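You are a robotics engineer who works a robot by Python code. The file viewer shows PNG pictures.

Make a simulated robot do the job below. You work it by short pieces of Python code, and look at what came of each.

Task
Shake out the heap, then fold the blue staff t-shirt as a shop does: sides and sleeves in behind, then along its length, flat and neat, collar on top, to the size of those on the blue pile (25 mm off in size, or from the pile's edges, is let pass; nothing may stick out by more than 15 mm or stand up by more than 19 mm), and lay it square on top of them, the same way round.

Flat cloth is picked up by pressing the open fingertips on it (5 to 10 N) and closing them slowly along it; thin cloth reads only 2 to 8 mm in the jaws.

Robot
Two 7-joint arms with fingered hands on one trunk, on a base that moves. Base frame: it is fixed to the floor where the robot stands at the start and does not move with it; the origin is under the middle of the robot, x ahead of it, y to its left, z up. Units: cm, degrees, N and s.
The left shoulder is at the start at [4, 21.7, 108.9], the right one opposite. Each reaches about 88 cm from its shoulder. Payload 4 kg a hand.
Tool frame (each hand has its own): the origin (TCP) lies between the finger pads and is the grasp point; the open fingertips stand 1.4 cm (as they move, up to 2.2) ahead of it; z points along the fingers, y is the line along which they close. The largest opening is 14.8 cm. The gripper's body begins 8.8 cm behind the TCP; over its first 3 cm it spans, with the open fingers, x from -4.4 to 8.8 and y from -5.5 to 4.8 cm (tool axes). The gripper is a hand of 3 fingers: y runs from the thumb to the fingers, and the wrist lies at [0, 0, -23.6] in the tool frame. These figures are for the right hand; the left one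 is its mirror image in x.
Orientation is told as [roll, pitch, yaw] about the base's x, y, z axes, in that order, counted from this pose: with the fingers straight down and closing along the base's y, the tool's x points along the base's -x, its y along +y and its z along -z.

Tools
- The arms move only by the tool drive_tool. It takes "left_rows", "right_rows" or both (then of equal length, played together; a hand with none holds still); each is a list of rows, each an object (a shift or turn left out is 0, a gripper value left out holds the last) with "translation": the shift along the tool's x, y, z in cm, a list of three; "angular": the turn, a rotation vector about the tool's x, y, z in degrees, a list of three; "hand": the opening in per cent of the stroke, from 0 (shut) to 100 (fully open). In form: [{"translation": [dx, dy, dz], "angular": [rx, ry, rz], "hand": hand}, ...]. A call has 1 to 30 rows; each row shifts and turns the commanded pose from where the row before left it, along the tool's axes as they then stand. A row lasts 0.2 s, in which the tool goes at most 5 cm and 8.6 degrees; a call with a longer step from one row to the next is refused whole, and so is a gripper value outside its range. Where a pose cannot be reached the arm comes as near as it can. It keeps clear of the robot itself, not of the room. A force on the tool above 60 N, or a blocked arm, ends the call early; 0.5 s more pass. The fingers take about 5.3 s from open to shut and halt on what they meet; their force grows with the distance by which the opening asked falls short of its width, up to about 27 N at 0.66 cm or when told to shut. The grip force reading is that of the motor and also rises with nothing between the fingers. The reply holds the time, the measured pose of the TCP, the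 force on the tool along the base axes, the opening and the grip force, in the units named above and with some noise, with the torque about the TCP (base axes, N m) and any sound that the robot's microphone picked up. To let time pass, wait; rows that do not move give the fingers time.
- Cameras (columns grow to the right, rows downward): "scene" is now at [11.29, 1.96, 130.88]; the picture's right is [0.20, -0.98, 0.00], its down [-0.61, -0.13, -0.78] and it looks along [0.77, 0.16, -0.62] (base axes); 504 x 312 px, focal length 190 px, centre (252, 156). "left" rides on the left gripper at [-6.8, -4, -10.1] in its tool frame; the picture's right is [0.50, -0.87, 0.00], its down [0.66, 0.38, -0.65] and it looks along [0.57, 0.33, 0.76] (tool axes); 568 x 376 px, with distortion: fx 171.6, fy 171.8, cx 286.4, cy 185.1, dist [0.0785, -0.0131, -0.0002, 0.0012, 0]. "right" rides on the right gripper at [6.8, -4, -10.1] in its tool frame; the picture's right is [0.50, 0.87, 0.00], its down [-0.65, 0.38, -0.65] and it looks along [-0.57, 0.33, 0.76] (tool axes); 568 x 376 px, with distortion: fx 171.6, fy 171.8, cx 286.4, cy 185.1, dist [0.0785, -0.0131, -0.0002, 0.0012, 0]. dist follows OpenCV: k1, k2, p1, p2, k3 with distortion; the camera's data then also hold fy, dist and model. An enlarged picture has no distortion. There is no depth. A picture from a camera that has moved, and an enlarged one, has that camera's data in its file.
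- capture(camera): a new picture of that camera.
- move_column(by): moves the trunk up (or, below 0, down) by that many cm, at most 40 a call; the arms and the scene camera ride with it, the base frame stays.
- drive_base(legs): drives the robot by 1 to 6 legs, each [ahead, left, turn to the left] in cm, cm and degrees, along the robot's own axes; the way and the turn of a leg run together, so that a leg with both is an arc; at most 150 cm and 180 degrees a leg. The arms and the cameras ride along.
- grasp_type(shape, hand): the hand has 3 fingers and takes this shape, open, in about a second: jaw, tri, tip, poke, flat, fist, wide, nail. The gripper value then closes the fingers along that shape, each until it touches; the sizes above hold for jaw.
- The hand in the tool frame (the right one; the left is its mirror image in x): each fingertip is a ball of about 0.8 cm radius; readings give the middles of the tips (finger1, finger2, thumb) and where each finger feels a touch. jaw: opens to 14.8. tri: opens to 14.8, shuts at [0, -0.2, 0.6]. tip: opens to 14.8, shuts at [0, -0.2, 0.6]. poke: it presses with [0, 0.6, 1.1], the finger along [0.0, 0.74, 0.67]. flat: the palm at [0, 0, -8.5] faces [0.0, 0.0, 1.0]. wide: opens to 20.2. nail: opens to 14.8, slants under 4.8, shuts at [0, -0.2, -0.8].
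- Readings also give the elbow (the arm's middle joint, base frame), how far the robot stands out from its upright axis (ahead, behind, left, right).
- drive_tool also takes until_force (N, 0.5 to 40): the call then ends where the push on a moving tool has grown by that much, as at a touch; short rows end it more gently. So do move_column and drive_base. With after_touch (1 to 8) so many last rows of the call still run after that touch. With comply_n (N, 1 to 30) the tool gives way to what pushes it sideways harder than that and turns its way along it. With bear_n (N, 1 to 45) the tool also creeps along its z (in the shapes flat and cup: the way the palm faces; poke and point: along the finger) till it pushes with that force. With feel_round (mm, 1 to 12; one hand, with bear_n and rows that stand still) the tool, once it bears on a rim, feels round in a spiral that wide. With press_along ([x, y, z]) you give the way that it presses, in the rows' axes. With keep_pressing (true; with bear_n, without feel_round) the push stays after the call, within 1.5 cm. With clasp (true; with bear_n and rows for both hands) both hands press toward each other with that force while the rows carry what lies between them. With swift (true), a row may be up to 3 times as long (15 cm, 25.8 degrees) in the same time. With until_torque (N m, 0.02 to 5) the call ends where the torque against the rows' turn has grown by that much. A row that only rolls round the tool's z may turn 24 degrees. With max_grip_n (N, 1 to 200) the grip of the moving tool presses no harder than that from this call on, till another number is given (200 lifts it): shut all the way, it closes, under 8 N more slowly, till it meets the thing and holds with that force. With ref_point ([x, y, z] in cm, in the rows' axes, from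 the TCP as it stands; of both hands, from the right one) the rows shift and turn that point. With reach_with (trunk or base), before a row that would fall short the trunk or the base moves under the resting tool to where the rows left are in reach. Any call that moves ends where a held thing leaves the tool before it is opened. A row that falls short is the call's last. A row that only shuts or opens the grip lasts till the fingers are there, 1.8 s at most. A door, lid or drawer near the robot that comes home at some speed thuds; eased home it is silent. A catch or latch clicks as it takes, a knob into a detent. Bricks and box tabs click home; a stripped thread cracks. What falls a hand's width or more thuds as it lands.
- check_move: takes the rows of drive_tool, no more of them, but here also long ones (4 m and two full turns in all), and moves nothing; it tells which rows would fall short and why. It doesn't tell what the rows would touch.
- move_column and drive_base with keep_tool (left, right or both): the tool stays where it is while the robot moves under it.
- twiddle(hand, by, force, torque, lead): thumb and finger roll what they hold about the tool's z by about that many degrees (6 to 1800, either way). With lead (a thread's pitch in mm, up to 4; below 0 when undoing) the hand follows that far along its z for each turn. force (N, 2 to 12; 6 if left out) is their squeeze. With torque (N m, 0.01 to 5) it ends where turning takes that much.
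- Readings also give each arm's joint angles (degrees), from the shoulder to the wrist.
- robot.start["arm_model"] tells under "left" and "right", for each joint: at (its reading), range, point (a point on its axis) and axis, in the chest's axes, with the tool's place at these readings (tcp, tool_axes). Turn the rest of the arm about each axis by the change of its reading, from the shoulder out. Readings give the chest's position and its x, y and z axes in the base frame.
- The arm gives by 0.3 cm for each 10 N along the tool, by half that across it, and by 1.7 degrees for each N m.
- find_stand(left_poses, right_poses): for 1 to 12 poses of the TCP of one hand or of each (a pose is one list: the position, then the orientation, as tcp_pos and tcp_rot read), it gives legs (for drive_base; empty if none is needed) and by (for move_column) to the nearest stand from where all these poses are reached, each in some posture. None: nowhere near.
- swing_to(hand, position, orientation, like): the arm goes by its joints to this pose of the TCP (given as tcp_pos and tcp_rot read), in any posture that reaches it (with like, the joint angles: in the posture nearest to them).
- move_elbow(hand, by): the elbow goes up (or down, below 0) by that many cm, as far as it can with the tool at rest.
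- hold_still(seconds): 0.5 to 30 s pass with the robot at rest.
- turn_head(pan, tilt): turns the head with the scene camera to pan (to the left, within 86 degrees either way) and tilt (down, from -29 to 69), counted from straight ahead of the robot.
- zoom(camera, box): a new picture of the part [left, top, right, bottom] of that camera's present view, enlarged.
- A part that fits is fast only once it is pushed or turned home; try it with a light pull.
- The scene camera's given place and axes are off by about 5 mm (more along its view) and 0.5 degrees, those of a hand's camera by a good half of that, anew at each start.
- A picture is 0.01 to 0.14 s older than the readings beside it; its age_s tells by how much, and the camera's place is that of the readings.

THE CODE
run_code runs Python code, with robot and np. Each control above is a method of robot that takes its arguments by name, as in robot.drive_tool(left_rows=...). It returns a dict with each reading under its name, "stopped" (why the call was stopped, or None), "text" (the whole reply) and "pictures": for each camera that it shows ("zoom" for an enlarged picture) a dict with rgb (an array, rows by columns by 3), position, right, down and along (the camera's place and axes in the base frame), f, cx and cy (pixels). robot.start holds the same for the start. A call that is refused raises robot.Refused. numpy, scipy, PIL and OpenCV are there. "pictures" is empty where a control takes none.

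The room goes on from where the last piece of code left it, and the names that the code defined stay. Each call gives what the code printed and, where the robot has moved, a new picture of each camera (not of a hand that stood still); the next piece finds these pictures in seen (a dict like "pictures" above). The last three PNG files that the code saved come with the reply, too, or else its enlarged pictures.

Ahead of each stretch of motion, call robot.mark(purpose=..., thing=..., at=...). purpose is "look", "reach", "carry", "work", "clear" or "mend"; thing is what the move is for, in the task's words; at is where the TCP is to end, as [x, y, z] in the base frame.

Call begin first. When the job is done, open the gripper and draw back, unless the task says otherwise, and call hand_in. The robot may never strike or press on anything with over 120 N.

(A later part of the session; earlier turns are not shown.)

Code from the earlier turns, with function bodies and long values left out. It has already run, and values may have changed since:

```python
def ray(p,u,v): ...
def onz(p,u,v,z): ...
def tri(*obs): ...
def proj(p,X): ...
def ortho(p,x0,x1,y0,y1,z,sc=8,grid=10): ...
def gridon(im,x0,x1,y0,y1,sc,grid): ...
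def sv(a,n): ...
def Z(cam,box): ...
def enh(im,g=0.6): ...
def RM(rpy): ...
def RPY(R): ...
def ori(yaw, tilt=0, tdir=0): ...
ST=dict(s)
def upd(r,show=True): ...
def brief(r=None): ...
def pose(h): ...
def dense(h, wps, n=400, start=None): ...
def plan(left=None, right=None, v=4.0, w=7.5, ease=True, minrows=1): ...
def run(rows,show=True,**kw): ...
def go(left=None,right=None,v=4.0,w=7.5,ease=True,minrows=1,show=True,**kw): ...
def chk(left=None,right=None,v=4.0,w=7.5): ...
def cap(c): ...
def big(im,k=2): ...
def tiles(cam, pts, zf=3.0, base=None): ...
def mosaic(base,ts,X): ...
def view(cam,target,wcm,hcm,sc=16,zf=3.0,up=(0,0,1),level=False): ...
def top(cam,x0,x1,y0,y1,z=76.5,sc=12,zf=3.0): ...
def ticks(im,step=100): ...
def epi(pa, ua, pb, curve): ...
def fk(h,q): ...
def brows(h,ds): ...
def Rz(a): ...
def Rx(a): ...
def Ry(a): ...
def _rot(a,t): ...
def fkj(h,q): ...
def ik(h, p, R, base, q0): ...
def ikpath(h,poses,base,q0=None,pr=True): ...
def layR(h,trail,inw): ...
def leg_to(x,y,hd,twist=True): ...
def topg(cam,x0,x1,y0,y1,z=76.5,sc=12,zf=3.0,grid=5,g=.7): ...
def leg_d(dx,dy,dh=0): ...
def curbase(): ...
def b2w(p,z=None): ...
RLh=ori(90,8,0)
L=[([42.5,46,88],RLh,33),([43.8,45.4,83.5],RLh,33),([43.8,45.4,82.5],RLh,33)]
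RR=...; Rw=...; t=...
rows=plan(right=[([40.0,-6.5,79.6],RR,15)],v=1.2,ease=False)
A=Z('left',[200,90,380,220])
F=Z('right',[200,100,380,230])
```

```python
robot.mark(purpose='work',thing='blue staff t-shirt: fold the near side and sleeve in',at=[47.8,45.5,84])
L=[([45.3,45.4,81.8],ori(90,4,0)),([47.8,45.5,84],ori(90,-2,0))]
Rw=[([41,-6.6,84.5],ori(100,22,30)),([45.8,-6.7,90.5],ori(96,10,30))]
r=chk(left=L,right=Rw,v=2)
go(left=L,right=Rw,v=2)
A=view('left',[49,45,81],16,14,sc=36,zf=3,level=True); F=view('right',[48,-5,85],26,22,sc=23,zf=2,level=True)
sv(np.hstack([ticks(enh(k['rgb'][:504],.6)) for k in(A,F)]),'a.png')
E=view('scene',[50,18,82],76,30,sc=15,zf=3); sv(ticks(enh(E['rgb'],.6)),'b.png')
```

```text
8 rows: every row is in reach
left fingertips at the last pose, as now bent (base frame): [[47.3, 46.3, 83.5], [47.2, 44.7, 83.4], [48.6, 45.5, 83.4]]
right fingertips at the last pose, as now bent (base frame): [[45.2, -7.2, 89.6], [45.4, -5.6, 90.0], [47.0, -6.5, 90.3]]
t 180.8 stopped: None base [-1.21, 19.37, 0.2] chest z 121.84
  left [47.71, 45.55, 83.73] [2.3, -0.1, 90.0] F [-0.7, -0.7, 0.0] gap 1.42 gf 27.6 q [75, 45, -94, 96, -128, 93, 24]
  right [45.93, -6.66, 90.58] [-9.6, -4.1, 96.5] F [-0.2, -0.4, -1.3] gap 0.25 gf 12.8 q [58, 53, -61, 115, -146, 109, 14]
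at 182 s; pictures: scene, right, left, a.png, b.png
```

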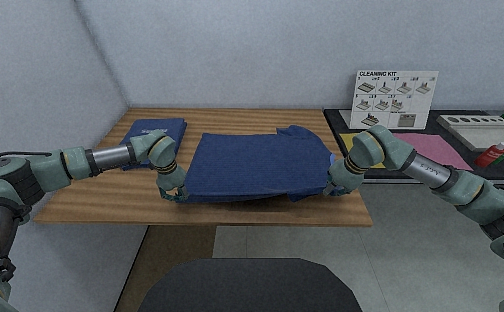

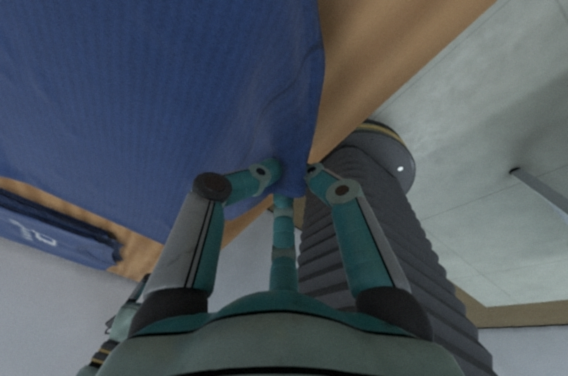

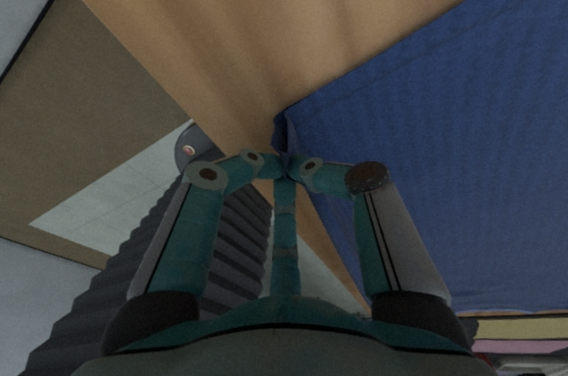

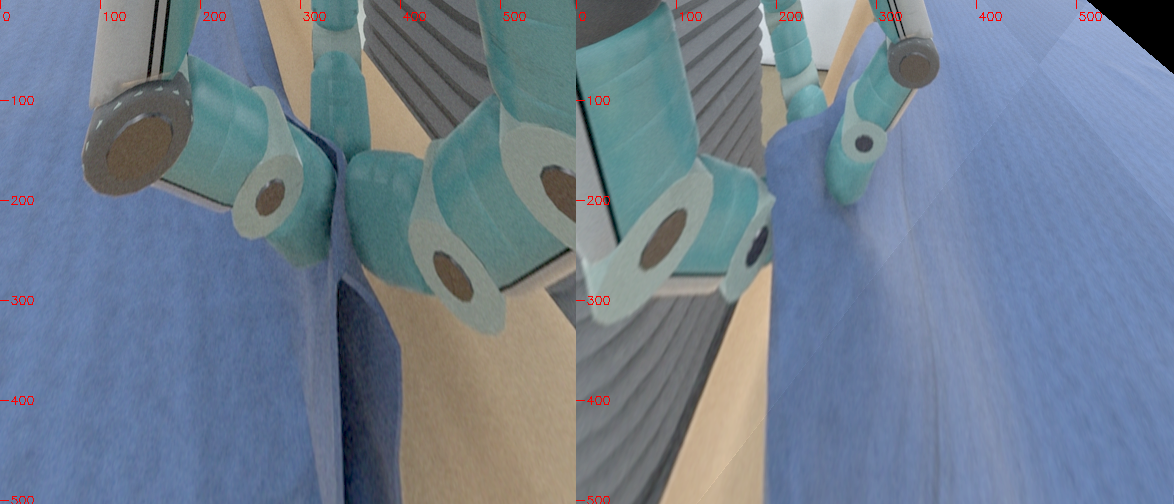

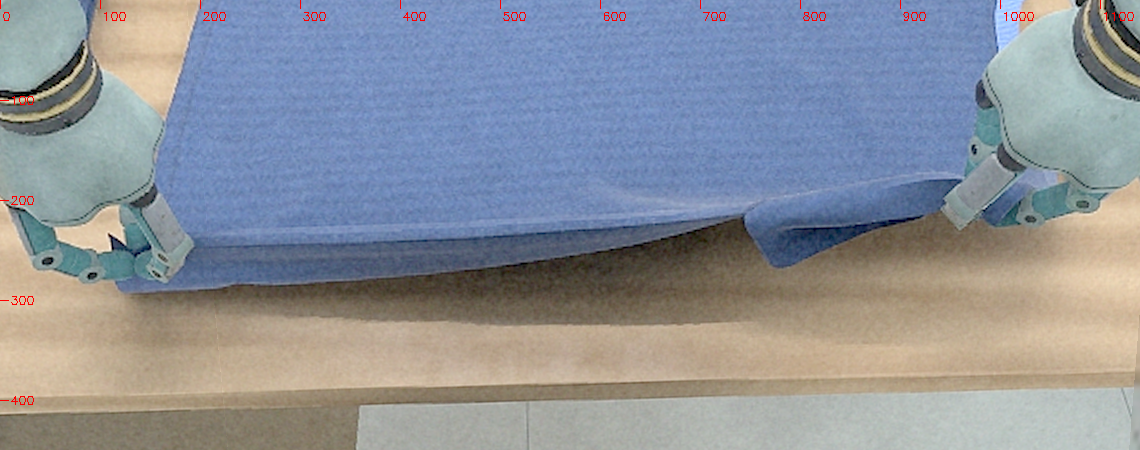

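```python
robot.mark(purpose='work',thing='blue staff t-shirt: fold the near side and sleeve in',at=[63,45.5,81.5])
upd(robot.drive_base(legs=[leg_d(11.5,0)]))
L=[([62.5,45.6,82],ori(90,-20,0))]
Rw=[([62.5,-6.7,88],ori(93,-2,0)),([66,-6.7,83.5],ori(92,-10,0))]
L=[([61,45.6,83.3],ori(90,-10,0))]+L
r=chk(left=L,right=Rw,v=2)
go(left=L,right=Rw,v=2)
sv(topg('scene',40,100,-28,58,z=78.6,sc=14,zf=3),'a.png')
A=view('left',[58,45,80],20,14,sc=29,zf=3,level=True); F=view('right',[60,-8,81],24,17,sc=24,zf=2,level=True)
sv(np.hstack([ticks(enh(k['rgb'][:400],.6)) for k in(A,F)]),'b.png')
```

```text
t 183.4 stopped: None base [10.11, 19.49, -0.1] chest z 121.84
  left [59.25, 45.61, 83.61] [2.3, -0.1, 90.2] F [-0.3, -0.2, 0.3] gap 1.42 gf 26.9 q [75, 45, -94, 96, -128, 93, 24]
  right [57.54, -6.53, 90.48] [-9.5, -4.1, 96.6] F [-0.1, -0.5, -0.7] gap 0.27 gf 12.1 q [58, 53, -61, 115, -146, 109, 14]
8 rows: every row is in reach
left fingertips at the last pose, as now bent (base frame): [[61.8, 46.4, 82.1], [61.7, 44.9, 82.0], [63.0, 45.6, 81.5]]
right fingertips at the last pose, as now bent (base frame): [[64.9, -7.2, 83.0], [65.3, -5.6, 83.1], [66.9, -6.7, 82.8]]
t 186.2 stopped: None base [10.1, 19.49, -0.1] chest z 121.84
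  left [62.41, 45.55, 82.11] [19.7, 0.0, 90.1] F [-0.6, -0.1, 0.3] gap 1.4 gf 27.1 q [77, 30, -100, 61, -115, 106, -3]
  right [65.86, -6.73, 83.64] [9.8, -0.5, 91.8] F [1.0, 0.4, 0.8] gap 0.29 gf 12.3 q [68, 32, -74, 66, -142, 115, -8]
at 186 s; pictures: scene, right, left, a.png, b.png
```

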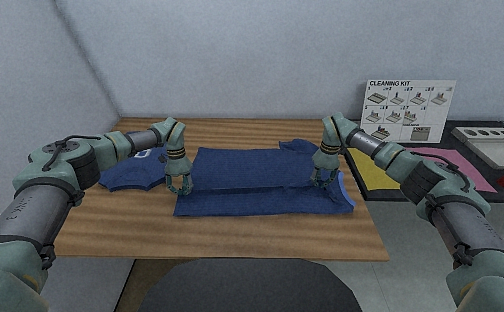

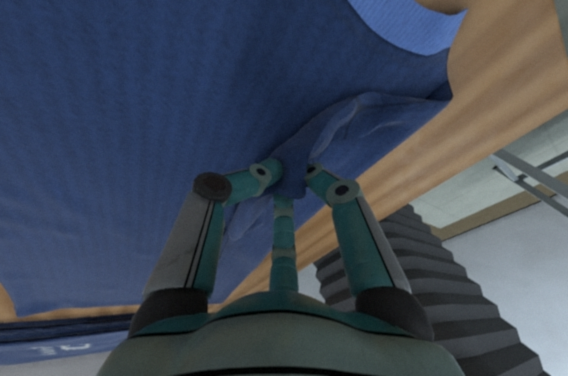

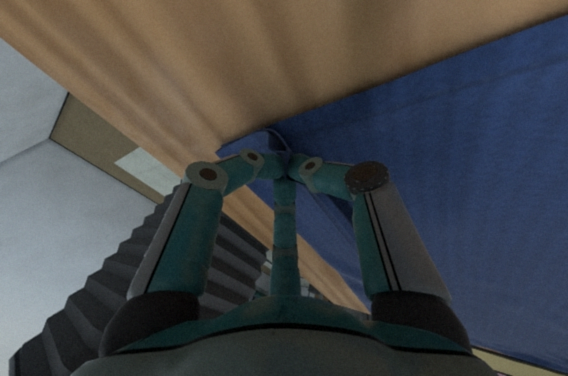

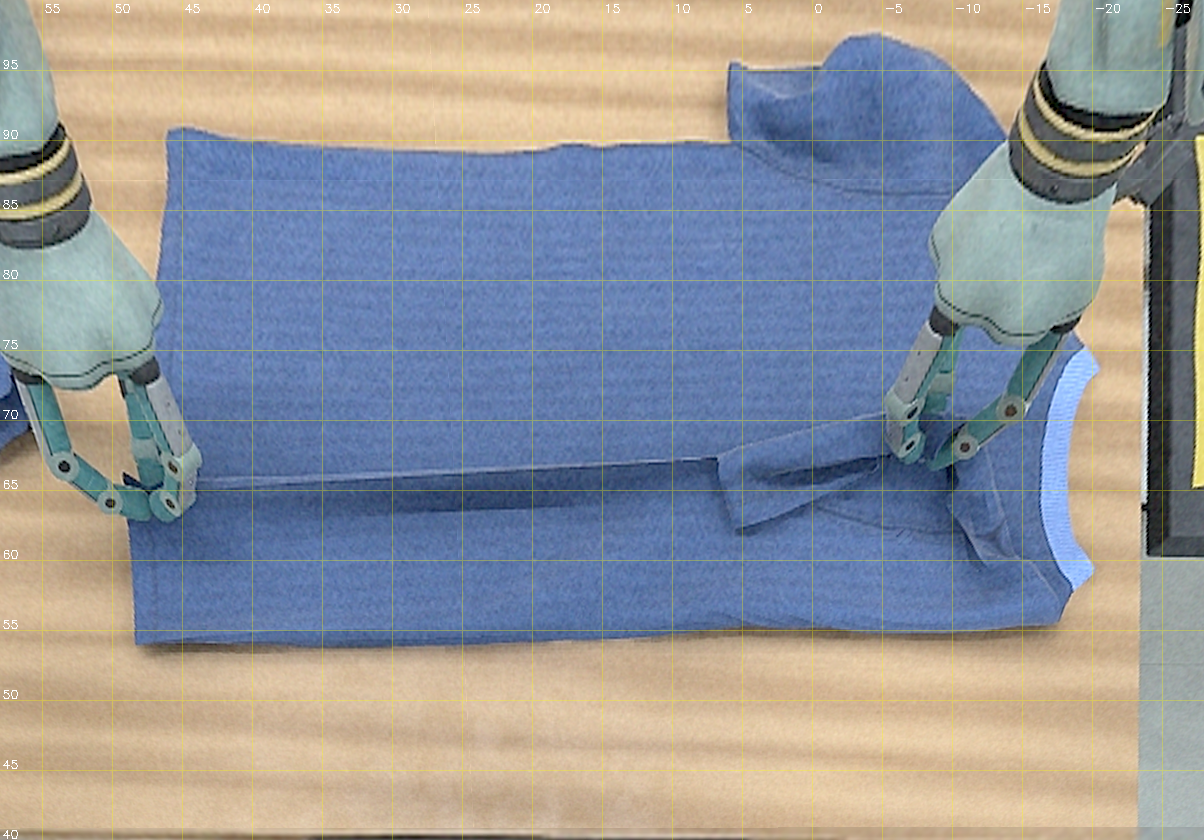

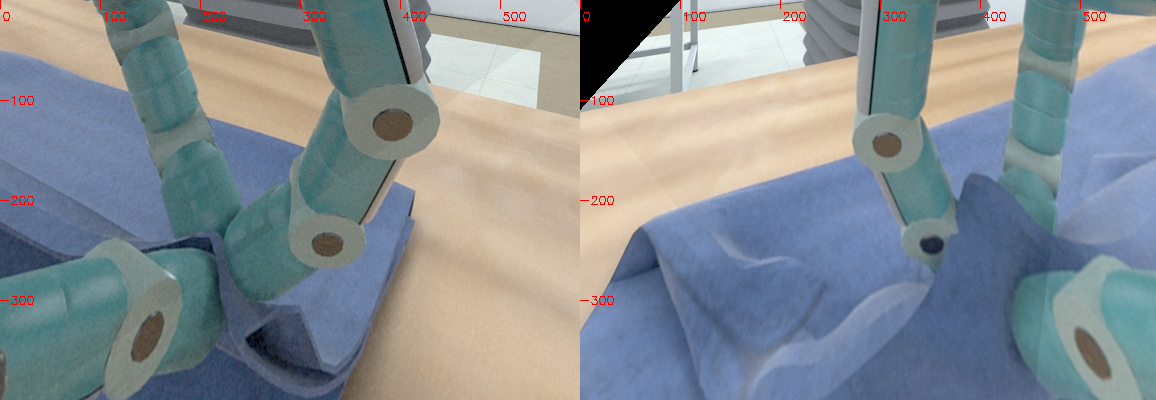

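```python
L=[([61.2,45.6,81.8],ori(90,-22,0)),([61.2,45.6,80.7],ori(90,-25,0))]
Rw=[([62.6,-6.5,83.6],ori(92,-16,0)),([62.8,-6.3,81.8],ori(92,-22,0))]
r=chk(left=L,right=Rw,v=1.2,w=4)
go(left=L,right=Rw,v=1.2,w=4)
sv(topg('scene',40,100,-28,58,z=78.3,sc=14,zf=3),'a.png')
```

```text
6 rows: every row is in reach
left fingertips at the last pose, as now bent (base frame): [[60.6, 46.5, 80.7], [60.5, 45.0, 80.7], [61.8, 45.7, 80.1]]
right fingertips at the last pose, as now bent (base frame): [[61.7, -6.8, 81.4], [62.1, -5.2, 81.4], [63.5, -6.2, 80.8]]
t 188.0 stopped: None base [10.1, 19.49, -0.1] chest z 121.84
  left [61.23, 45.64, 80.7] [25.4, 0.1, 90.0] F [-0.5, 0.0, 0.4] gap 1.4 gf 27.4 q [76, 27, -102, 54, -113, 110, -10]
  right [62.87, -6.25, 81.8] [21.9, -0.4, 92.0] F [1.3, 0.1, 2.0] gap 0.29 gf 12.2 q [69, 27, -81, 55, -137, 122, -16]
at 188 s; pictures: scene, right, left, a.png
```

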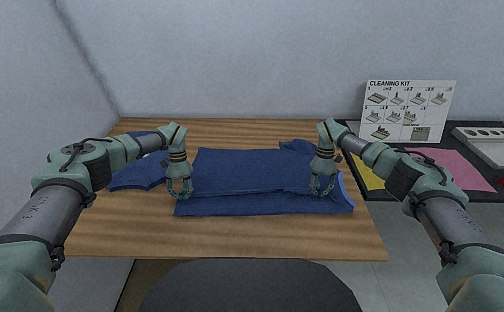

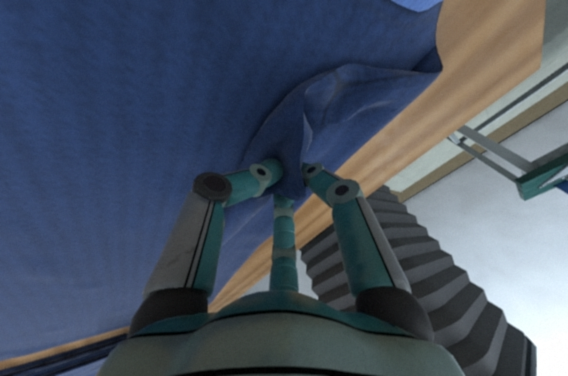

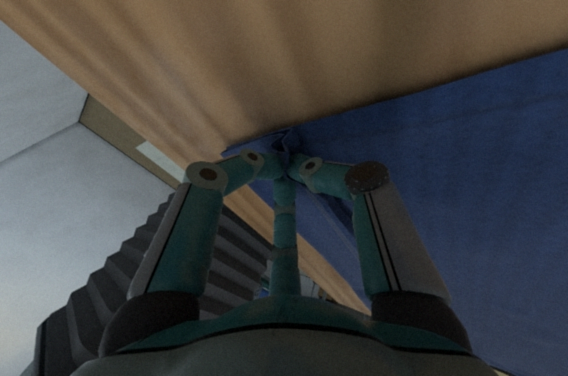

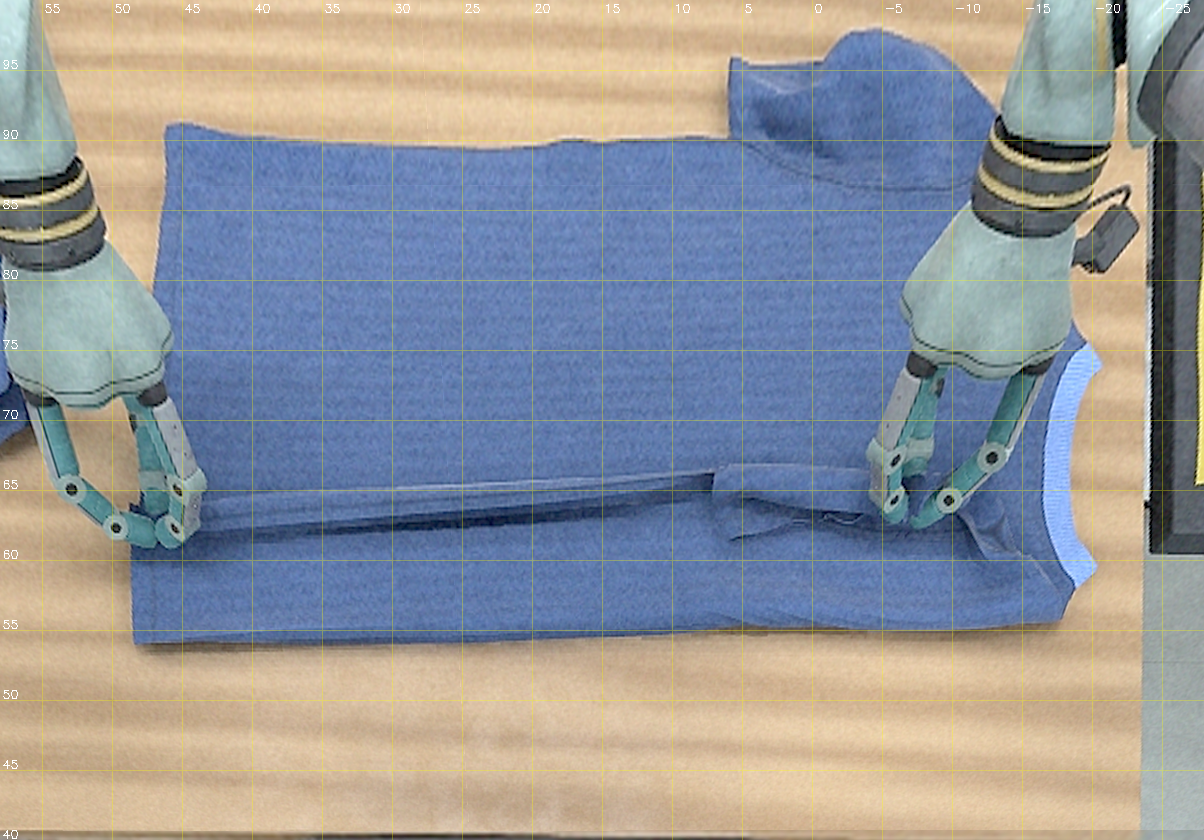

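```python
robot.mark(purpose='mend',thing='blue staff t-shirt: move the near fold line out by 2 cm',at=[52.5,45.6,85.3])
L=[([58,45.6,84.6],ori(90,-14,0)),([52.3,45.6,85.0],ori(90,-4,0))]
Rw=[([58.5,-6.6,87.3],ori(92,-10,0)),([51,-6.7,88.0],ori(92,0,0))]
go(left=L,right=Rw,v=2,w=5)
sv(topg('scene',40,100,-28,58,z=78.0,sc=14,zf=3),'a.png')
A=view('left',[54,45,81],20,14,sc=29,zf=3,level=True); F=view('right',[54,-10,82],24,17,sc=24,zf=2,level=True)
sv(np.hstack([ticks(enh(k['rgb'][:400],.6)) for k in(A,F)]),'b.png')
```

```text
t 190.7 stopped: None base [10.1, 19.49, -0.1] chest z 121.85
  left [52.22, 45.58, 84.92] [3.9, 0.1, 89.8] F [0.5, -0.7, 0.2] gap 1.4 gf 27.4 q [75, 52, -95, 111, -130, 95, 32]
  right [51.0, -6.74, 88.01] [0.2, -0.2, 92.1] F [0.2, -0.4, -0.1] gap 0.29 gf 12.2 q [57, 54, -67, 120, -148, 117, 20]
at 191 s; pictures: scene, right, left, a.png, b.png
```

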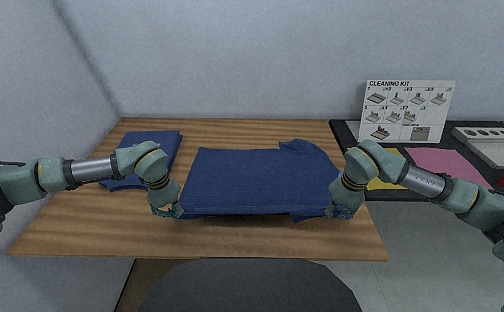

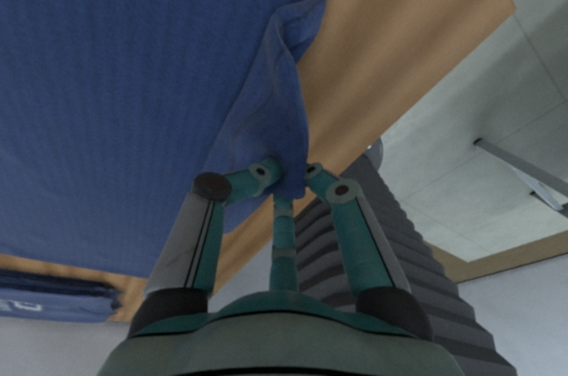

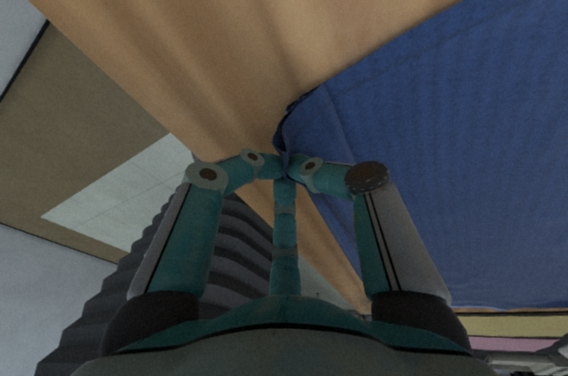

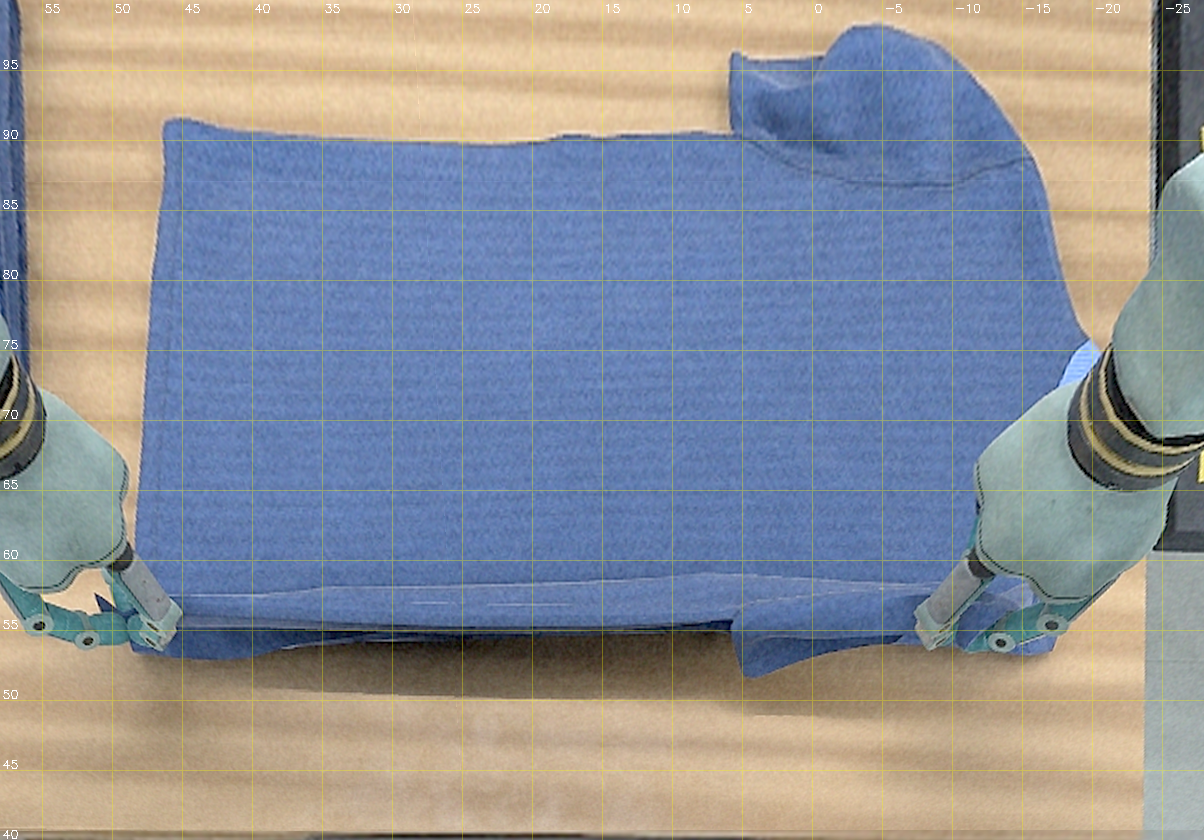

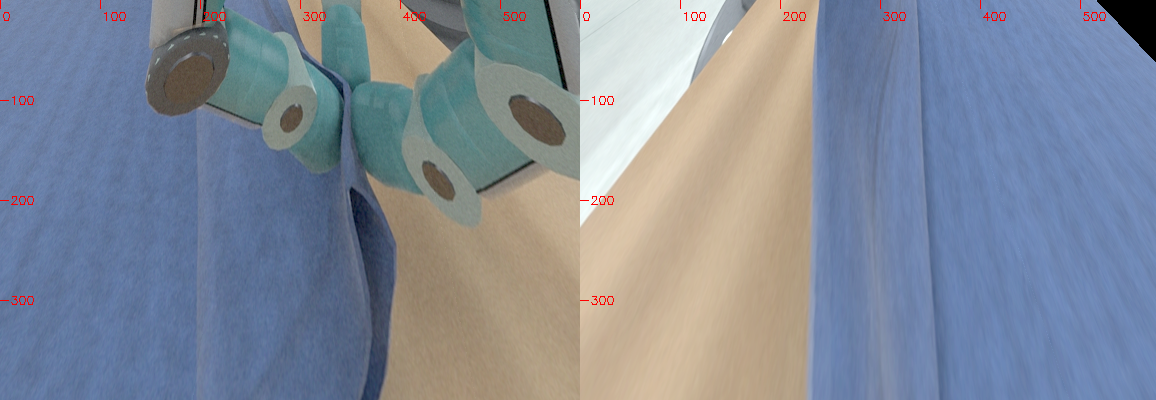

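```python
L=[([47.3,45.6,84.2],ori(90,0,0))]
Rw=[([44,-6.7,88.0],ori(94,2,0))]
r=chk(left=L,right=Rw,v=2,w=5)
```

```text
6 rows: every row is in reach
left fingertips at the last pose, as now bent (base frame): [[46.8, 46.4, 84.0], [46.7, 44.9, 83.9], [48.1, 45.6, 83.9]]
right fingertips at the last pose, as now bent (base frame): [[43.2, -7.3, 87.1], [43.4, -5.7, 87.3], [45.1, -6.7, 87.4]]
at 191 s; pictures: scene
```

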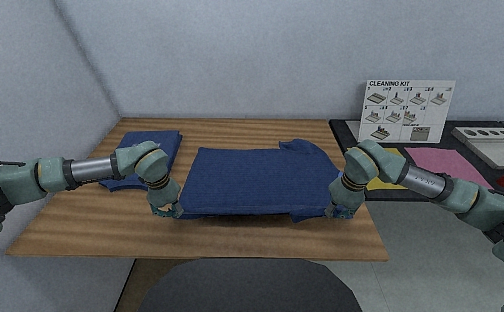

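```python
go(left=L,right=Rw,v=2,w=5)
sv(topg('scene',40,100,-28,58,z=78.0,sc=14,zf=3),'a.png')
```

```text
t 192.8 stopped: None base [10.1, 19.49, -0.1] chest z 121.85
  left [47.29, 45.62, 84.23] [-0.1, 0.0, 89.9] F [0.2, -0.6, 0.0] gap 1.4 gf 26.9 q [72, 57, -96, 125, -139, 94, 42]
  right [43.96, -6.72, 87.94] [-1.8, -0.1, 93.7] F [0.6, 0.3, -1.0] gap 0.27 gf 12.2 q [52, 60, -67, 136, -151, 116, 28]
at 193 s; pictures: scene, right, left, a.png
```

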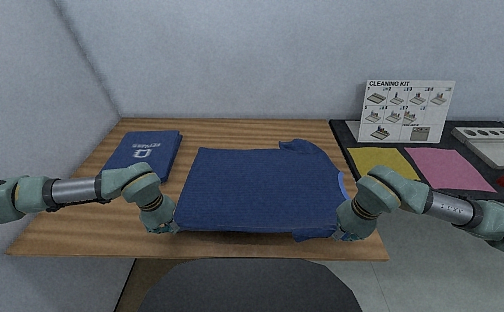

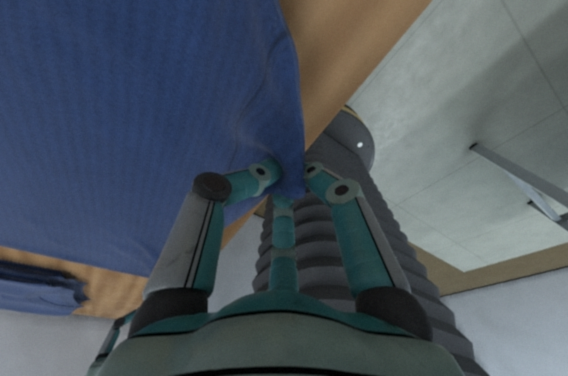

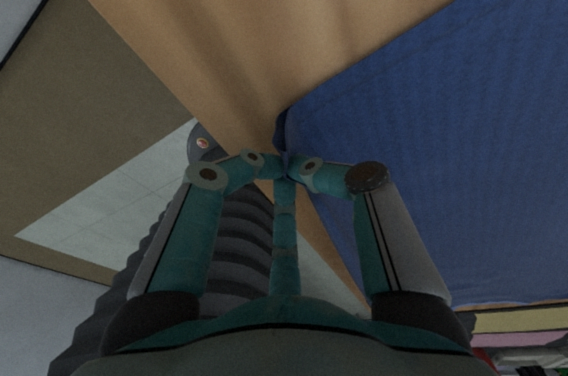

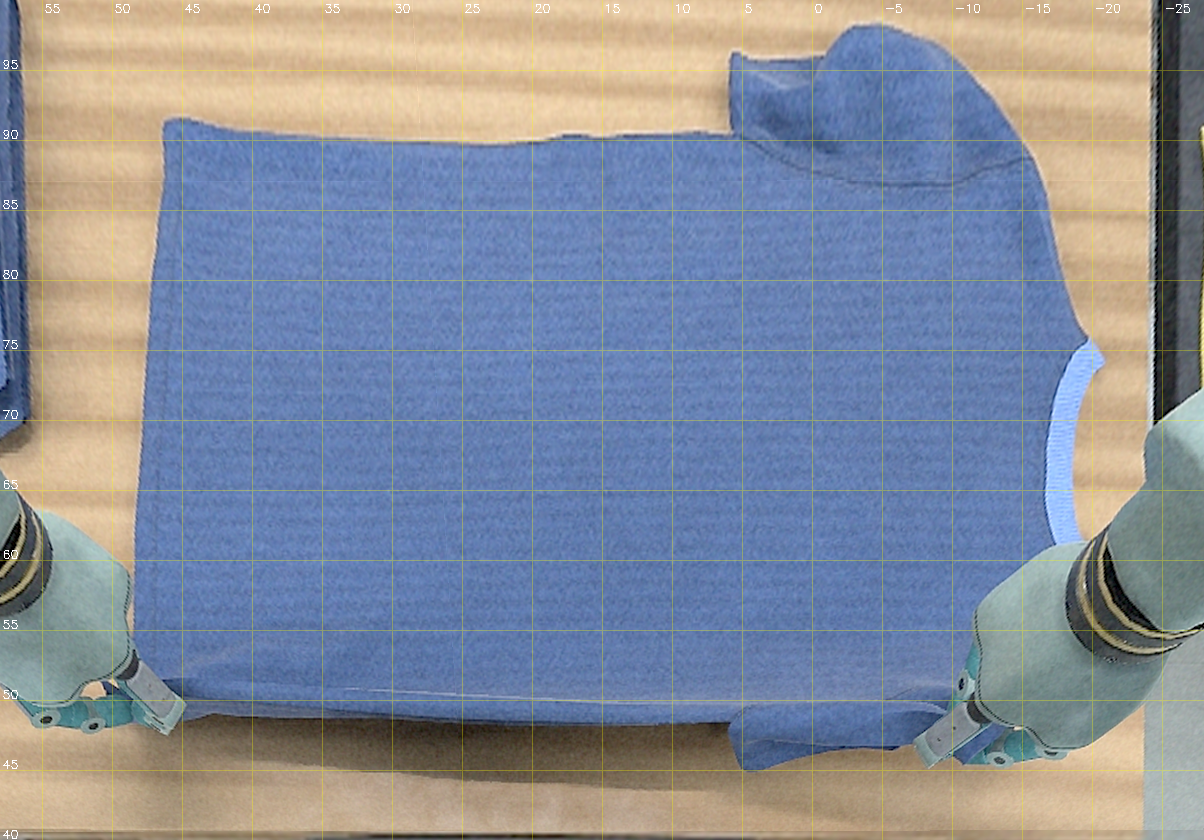

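```python
robot.mark(purpose='work',thing='blue staff t-shirt: fold the near side and sleeve in',at=[60.3,45.6,82])
L=[([53.5,45.6,84.6],ori(90,-8,0)),([58,45.6,83.6],ori(90,-16,0)),([60.3,45.6,82.2],ori(90,-22,0))]
Rw=[([52.5,-6.7,87.8],ori(93,-6,0)),([58,-6.7,86.2],ori(92,-14,0)),([61,-6.7,83.8],ori(92,-20,0))]
go(left=L,right=Rw,v=2,w=5)
sv(topg('scene',40,100,-28,58,z=78.2,sc=14,zf=3),'a.png')
```

```text
t 196.1 stopped: None base [10.1, 19.49, -0.1] chest z 121.74
  left [60.32, 45.66, 82.26] [21.7, -0.2, 90.1] F [-1.1, -0.4, 0.0] gap 1.4 gf 27.0 q [77, 32, -100, 66, -115, 107, -1]
  right [61.03, -6.67, 83.9] [19.3, -0.6, 92.1] F [0.3, 0.5, 1.2] gap 0.29 gf 12.6 q [68, 34, -78, 69, -138, 123, -10]
at 196 s; pictures: scene, right, left, a.png
```

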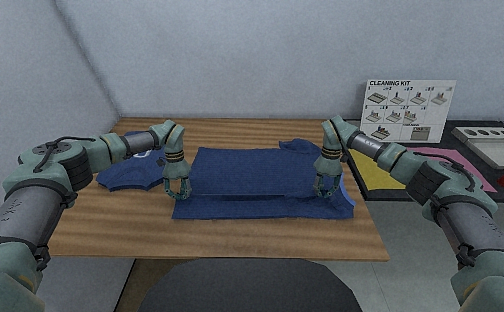

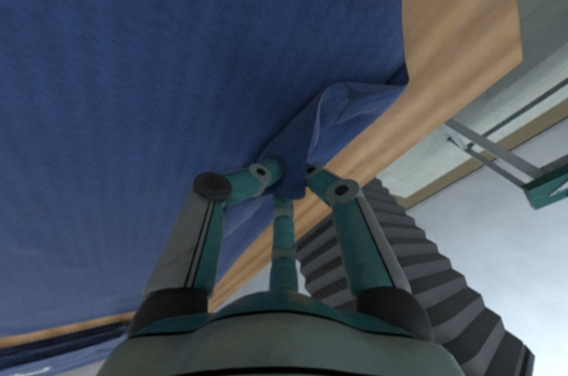

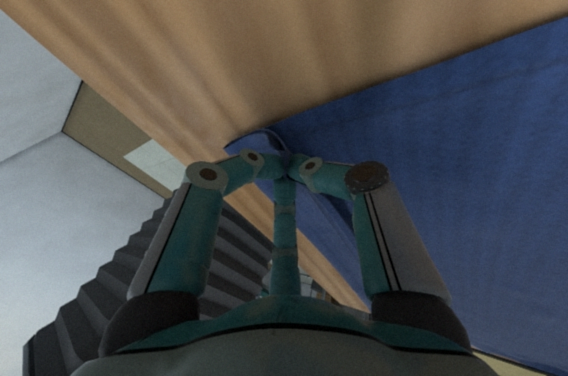

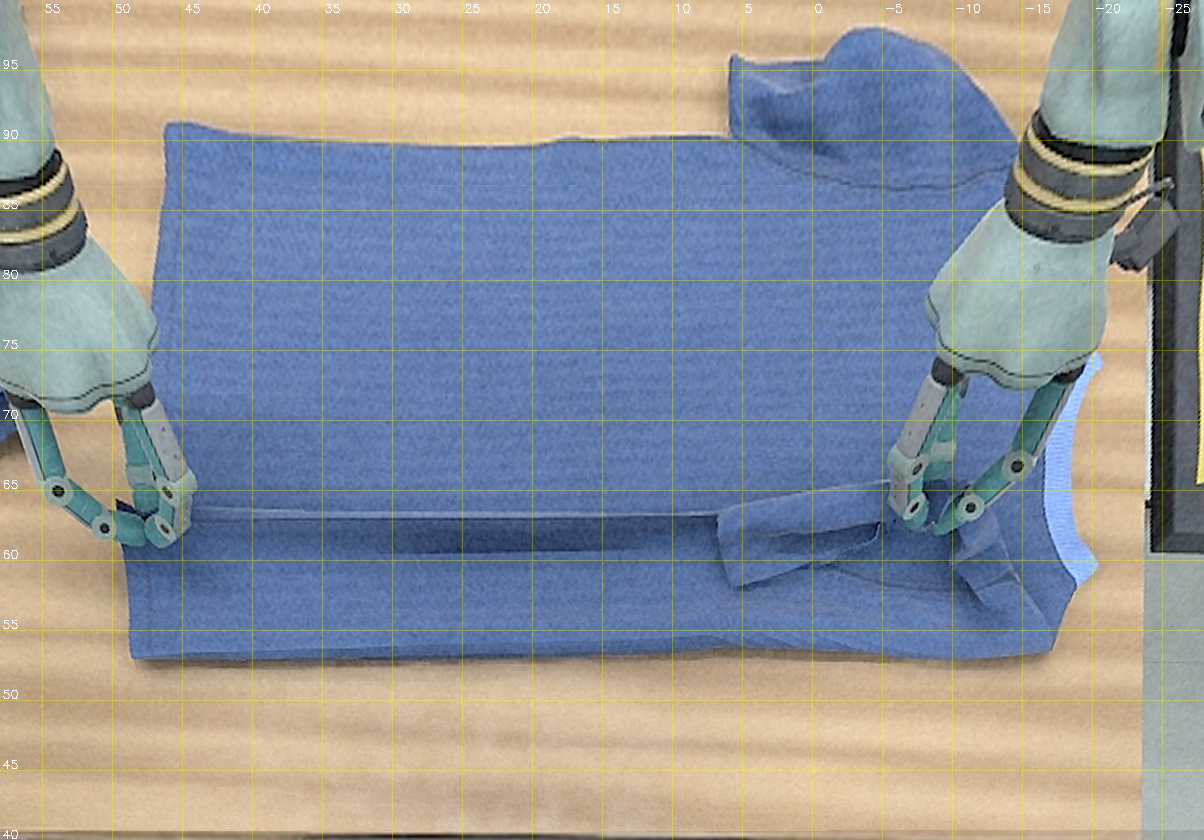

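```python
L=[([62.3,45.6,80.6],ori(90,-25,0))]
Rw=[([63.9,-6.6,81.6],ori(92,-22,0))]
rows=plan(left=L,right=Rw,v=1.2,w=4,ease=False)
for k in rows: rows[k]+=[{'hand':22}]
run(rows)
robot.mark(purpose='clear',thing='blue staff t-shirt',at=[66,46,92])
L=[([65,45.8,82],ori(90,-18,0)),([67,46,92],ori(90,0,0),33)]
Rw=[([66.8,-6.4,83],ori(92,-12,0)),([69,-6.5,93],ori(90,0,0),40)]
r=chk(left=L,right=Rw,v=2.5)
go(left=L,right=Rw,v=2.5)
sv(topg('scene',40,100,-28,58,z=78.4,sc=14,zf=3),'a.png')
A=view('left',[60,43,79],20,16,sc=29,zf=3); F=view('right',[60,-6,79],26,21,sc=22,zf=2.5)
sv(np.hstack([ticks(enh(k['rgb'][:460],.6)) for k in(A,F)]),'b.png')
```

```text
t 198.3 stopped: None base [10.1, 19.49, -0.1] chest z 121.74
  left [62.41, 45.62, 80.55] [25.2, -0.2, 90.2] F [-1.5, 0.3, 1.6] gap 3.19 gf 0.1 q [76, 24, -103, 48, -113, 110, -13]
  right [63.94, -6.56, 81.55] [22.3, -0.9, 92.1] F [0.8, 0.0, 1.7] gap 2.9 gf 1.3 q [70, 25, -81, 49, -137, 121, -20]
7 rows: every row is in reach
left fingertips at the last pose, as now bent (base frame): [[65.7, 48.1, 91.4], [65.7, 43.9, 91.4], [69.2, 46.0, 91.4]]
right fingertips at the last pose, as now bent (base frame): [[68.0, -8.1, 92.6], [68.0, -4.9, 92.5], [70.9, -6.5, 92.5]]
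t 200.7 stopped: None base [10.1, 19.49, -0.1] chest z 121.83
  left [66.96, 46.05, 91.91] [0.0, 0.2, 89.7] F [-0.4, 0.0, 0.0] gap 4.86 gf 0.1 q [86, 40, -95, 81, -122, 98, 12]
  right [68.98, -6.46, 93.0] [0.1, 0.2, 89.6] F [0.9, -0.2, -0.4] gap 5.9 gf 0.0 q [75, 36, -72, 76, -144, 118, -2]
at 201 s; pictures: scene, right, left, a.png, b.png
```

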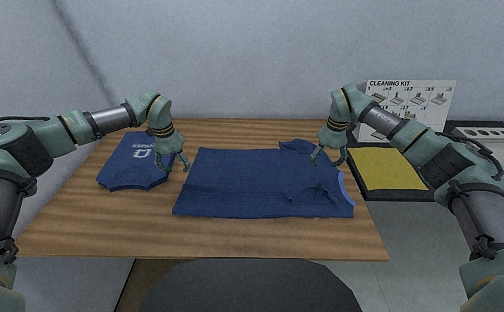

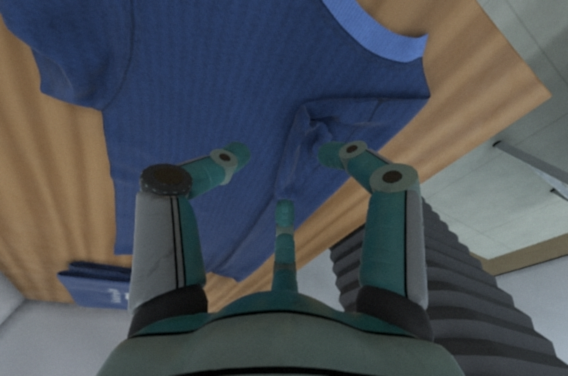

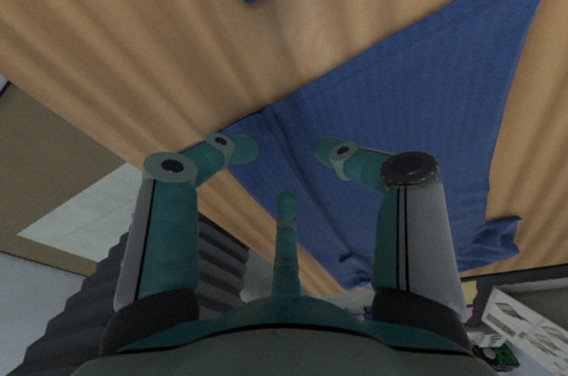

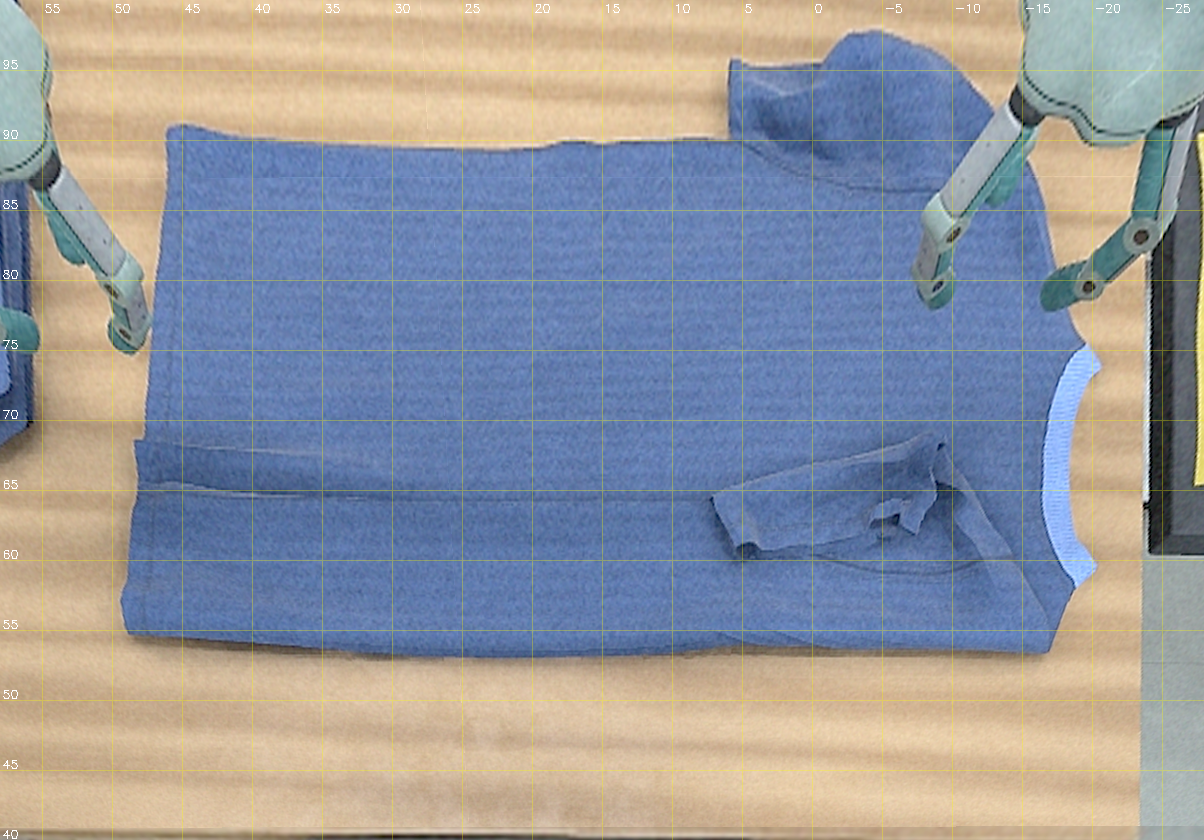

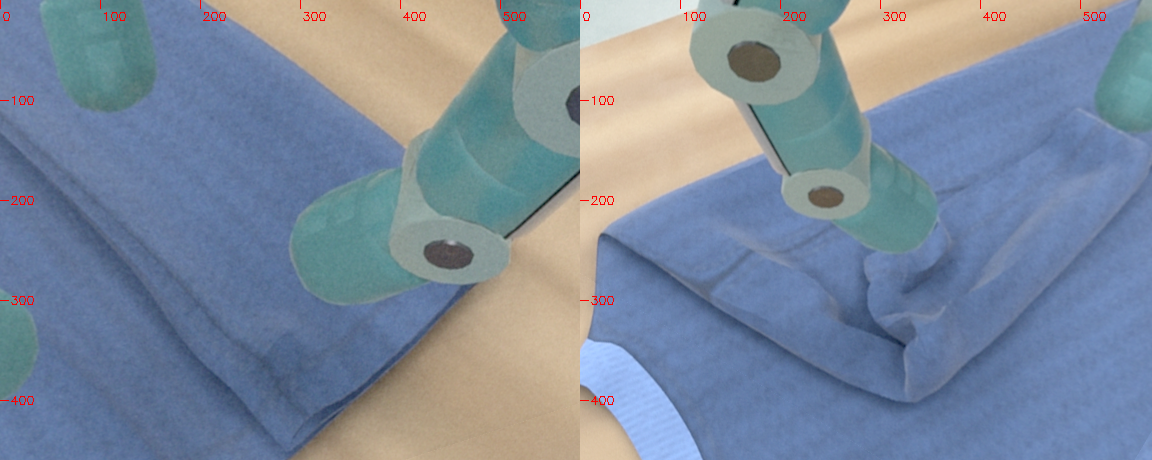

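```python
A=view('scene',[63,-3,79.5],22,15,sc=45,zf=6); F=view('right',[63,-4,79.5],16,14,sc=48,zf=5); D=view('left',[63,-3,79.5],18,12,sc=50,zf=6)
sv(ticks(enh(A['rgb'],.6)),'a.png'); sv(ticks(enh(F['rgb'],.6)),'b.png'); sv(ticks(enh(D['rgb'],.6)),'c.png')
```

```text
at 201 s; pictures: a.png, b.png, c.png
```

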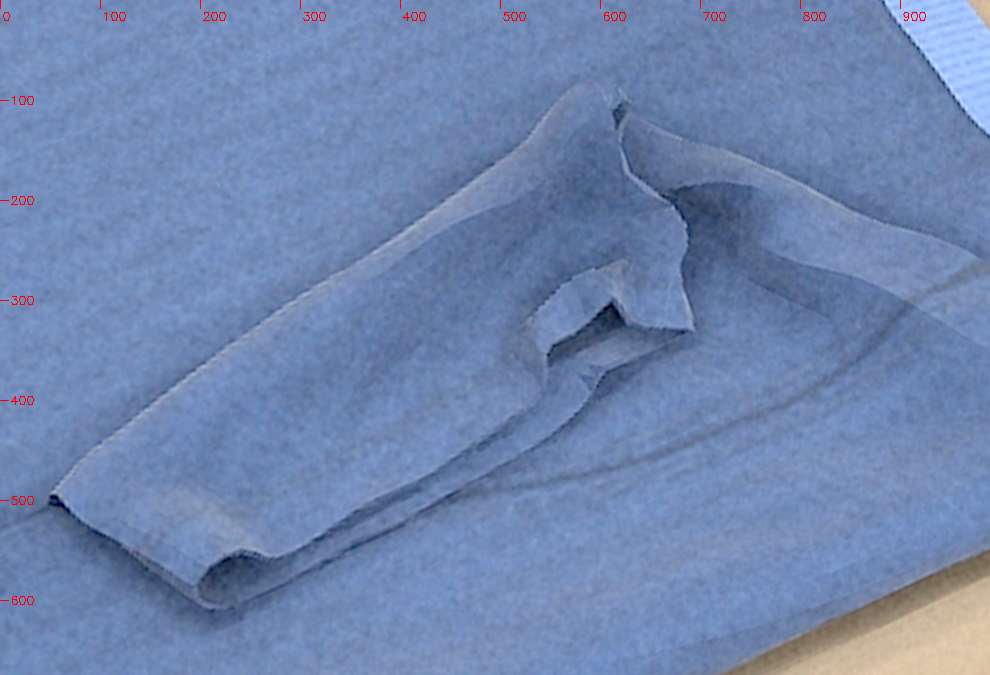

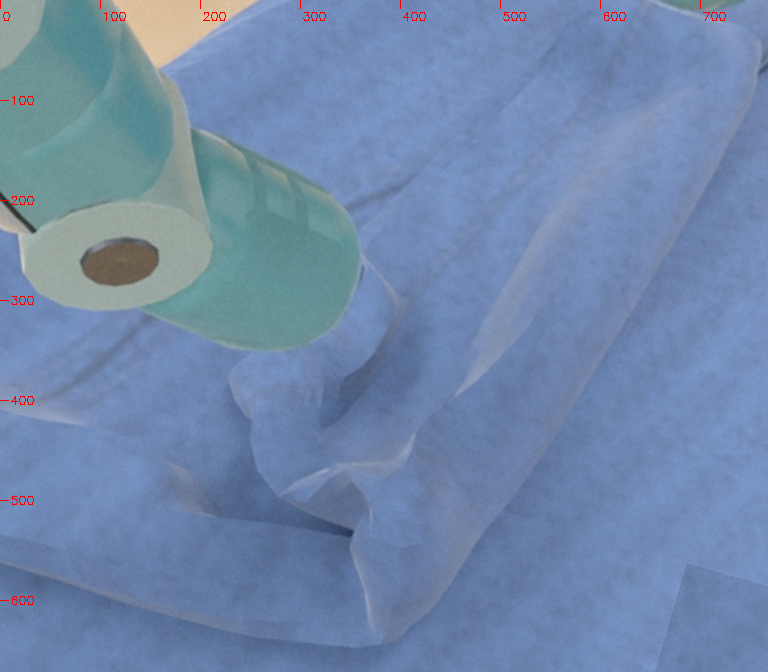

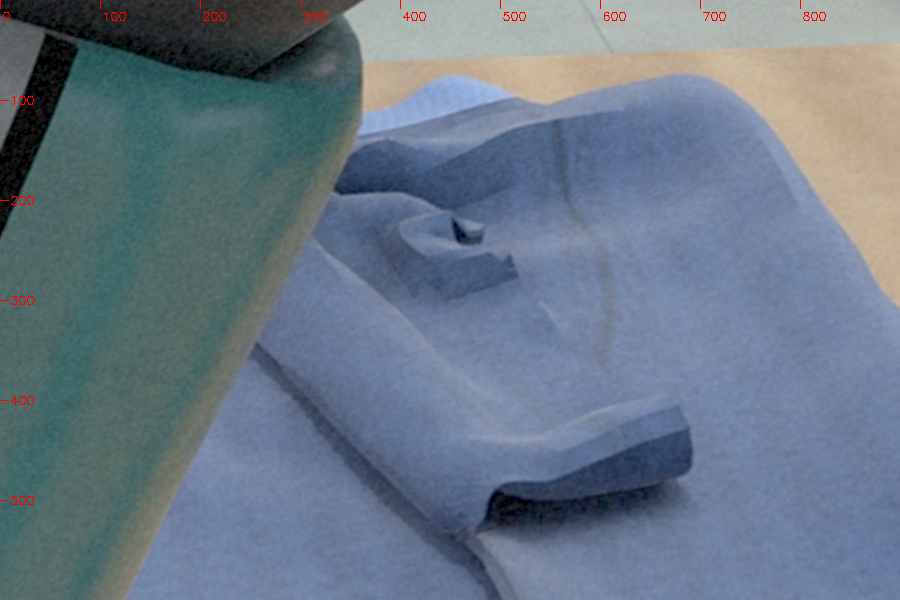

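```python
print('curl top',tri((A,620,262),(D,450,212)))
print('corner',tri((A,692,330),(D,483,230)),tri((A,692,330),(F,232,385)))
print('curl low',tri((A,548,355),(D,512,258)))
print('under corner top',tri((A,235,550),(D,680,403)))
print('armpit',tri((A,52,498),(D,470,537)))
print('fold tip',tri((A,590,85),(F,385,640)))
print('top edge',tri((A,685,235),(F,285,492)))
print('seam/edge',tri((A,975,262),(D,557,120)))
print(ST['right_fingertips'])
```

```text
curl top (array([62.71, -6.01, 80.4 ]), [0.19, 0.19])
corner (array([61.52, -7.2 , 79.22]), [0.22, 0.22]) (array([61.44, -7.03, 79.06]), [0.12, 0.12])
curl low (array([61.64, -3.59, 80.1 ]), [0.01, 0.01])
under corner top (array([60.03,  4.79, 80.46]), [0.02, 0.02])
armpit (array([64.04,  7.32, 79.24]), [0.12, 0.12])
fold tip (array([67.92, -8.37, 80.07]), [0.18, 0.18])
top edge (array([63.92, -8.03, 79.18]), [0.35, 0.35])
seam/edge (array([ 59.21, -13.17,  79.93]), [0.23, 0.23])
[[3.11, 1.88, 0.59], [-3.27, 1.87, 0.56], [0.02, -3.75, 0.62]]
at 201 s; pictures: none, as the robot has not moved
```

```python
RR=ori(95,5,5)
robot.mark(purpose='reach',thing="blue staff t-shirt's near cuff",at=[61.8,-5.2,80.7])
go(right=[([62.2,-5.3,85],RR,25),([61.7,-5.2,80.75],RR,25)],v=2)
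F=view('right',[62,-5,80],10,8,sc=60,zf=4); A=view('scene',[62,-5,80],10,8,sc=60,zf=6)
sv(np.hstack([ticks(enh(k['rgb'],.6)) for k in(A,F)]),'a.png')
```

```text
t 203.0 stopped: None base [10.1, 19.49, -0.1] chest z 121.83
  left [66.9, 46.04, 91.97] [0.0, 0.2, 89.7] F [-0.2, -0.2, -0.5] gap 4.86 gf 0.0 q [86, 40, -95, 81, -122, 98, 12]
  right [61.69, -5.27, 80.78] [-5.0, 0.2, 95.3] F [-0.1, -0.4, -0.2] gap 3.62 gf 0.1 q [56, 42, -70, 95, -150, 102, 12]
at 203 s; pictures: scene, right, a.png
```

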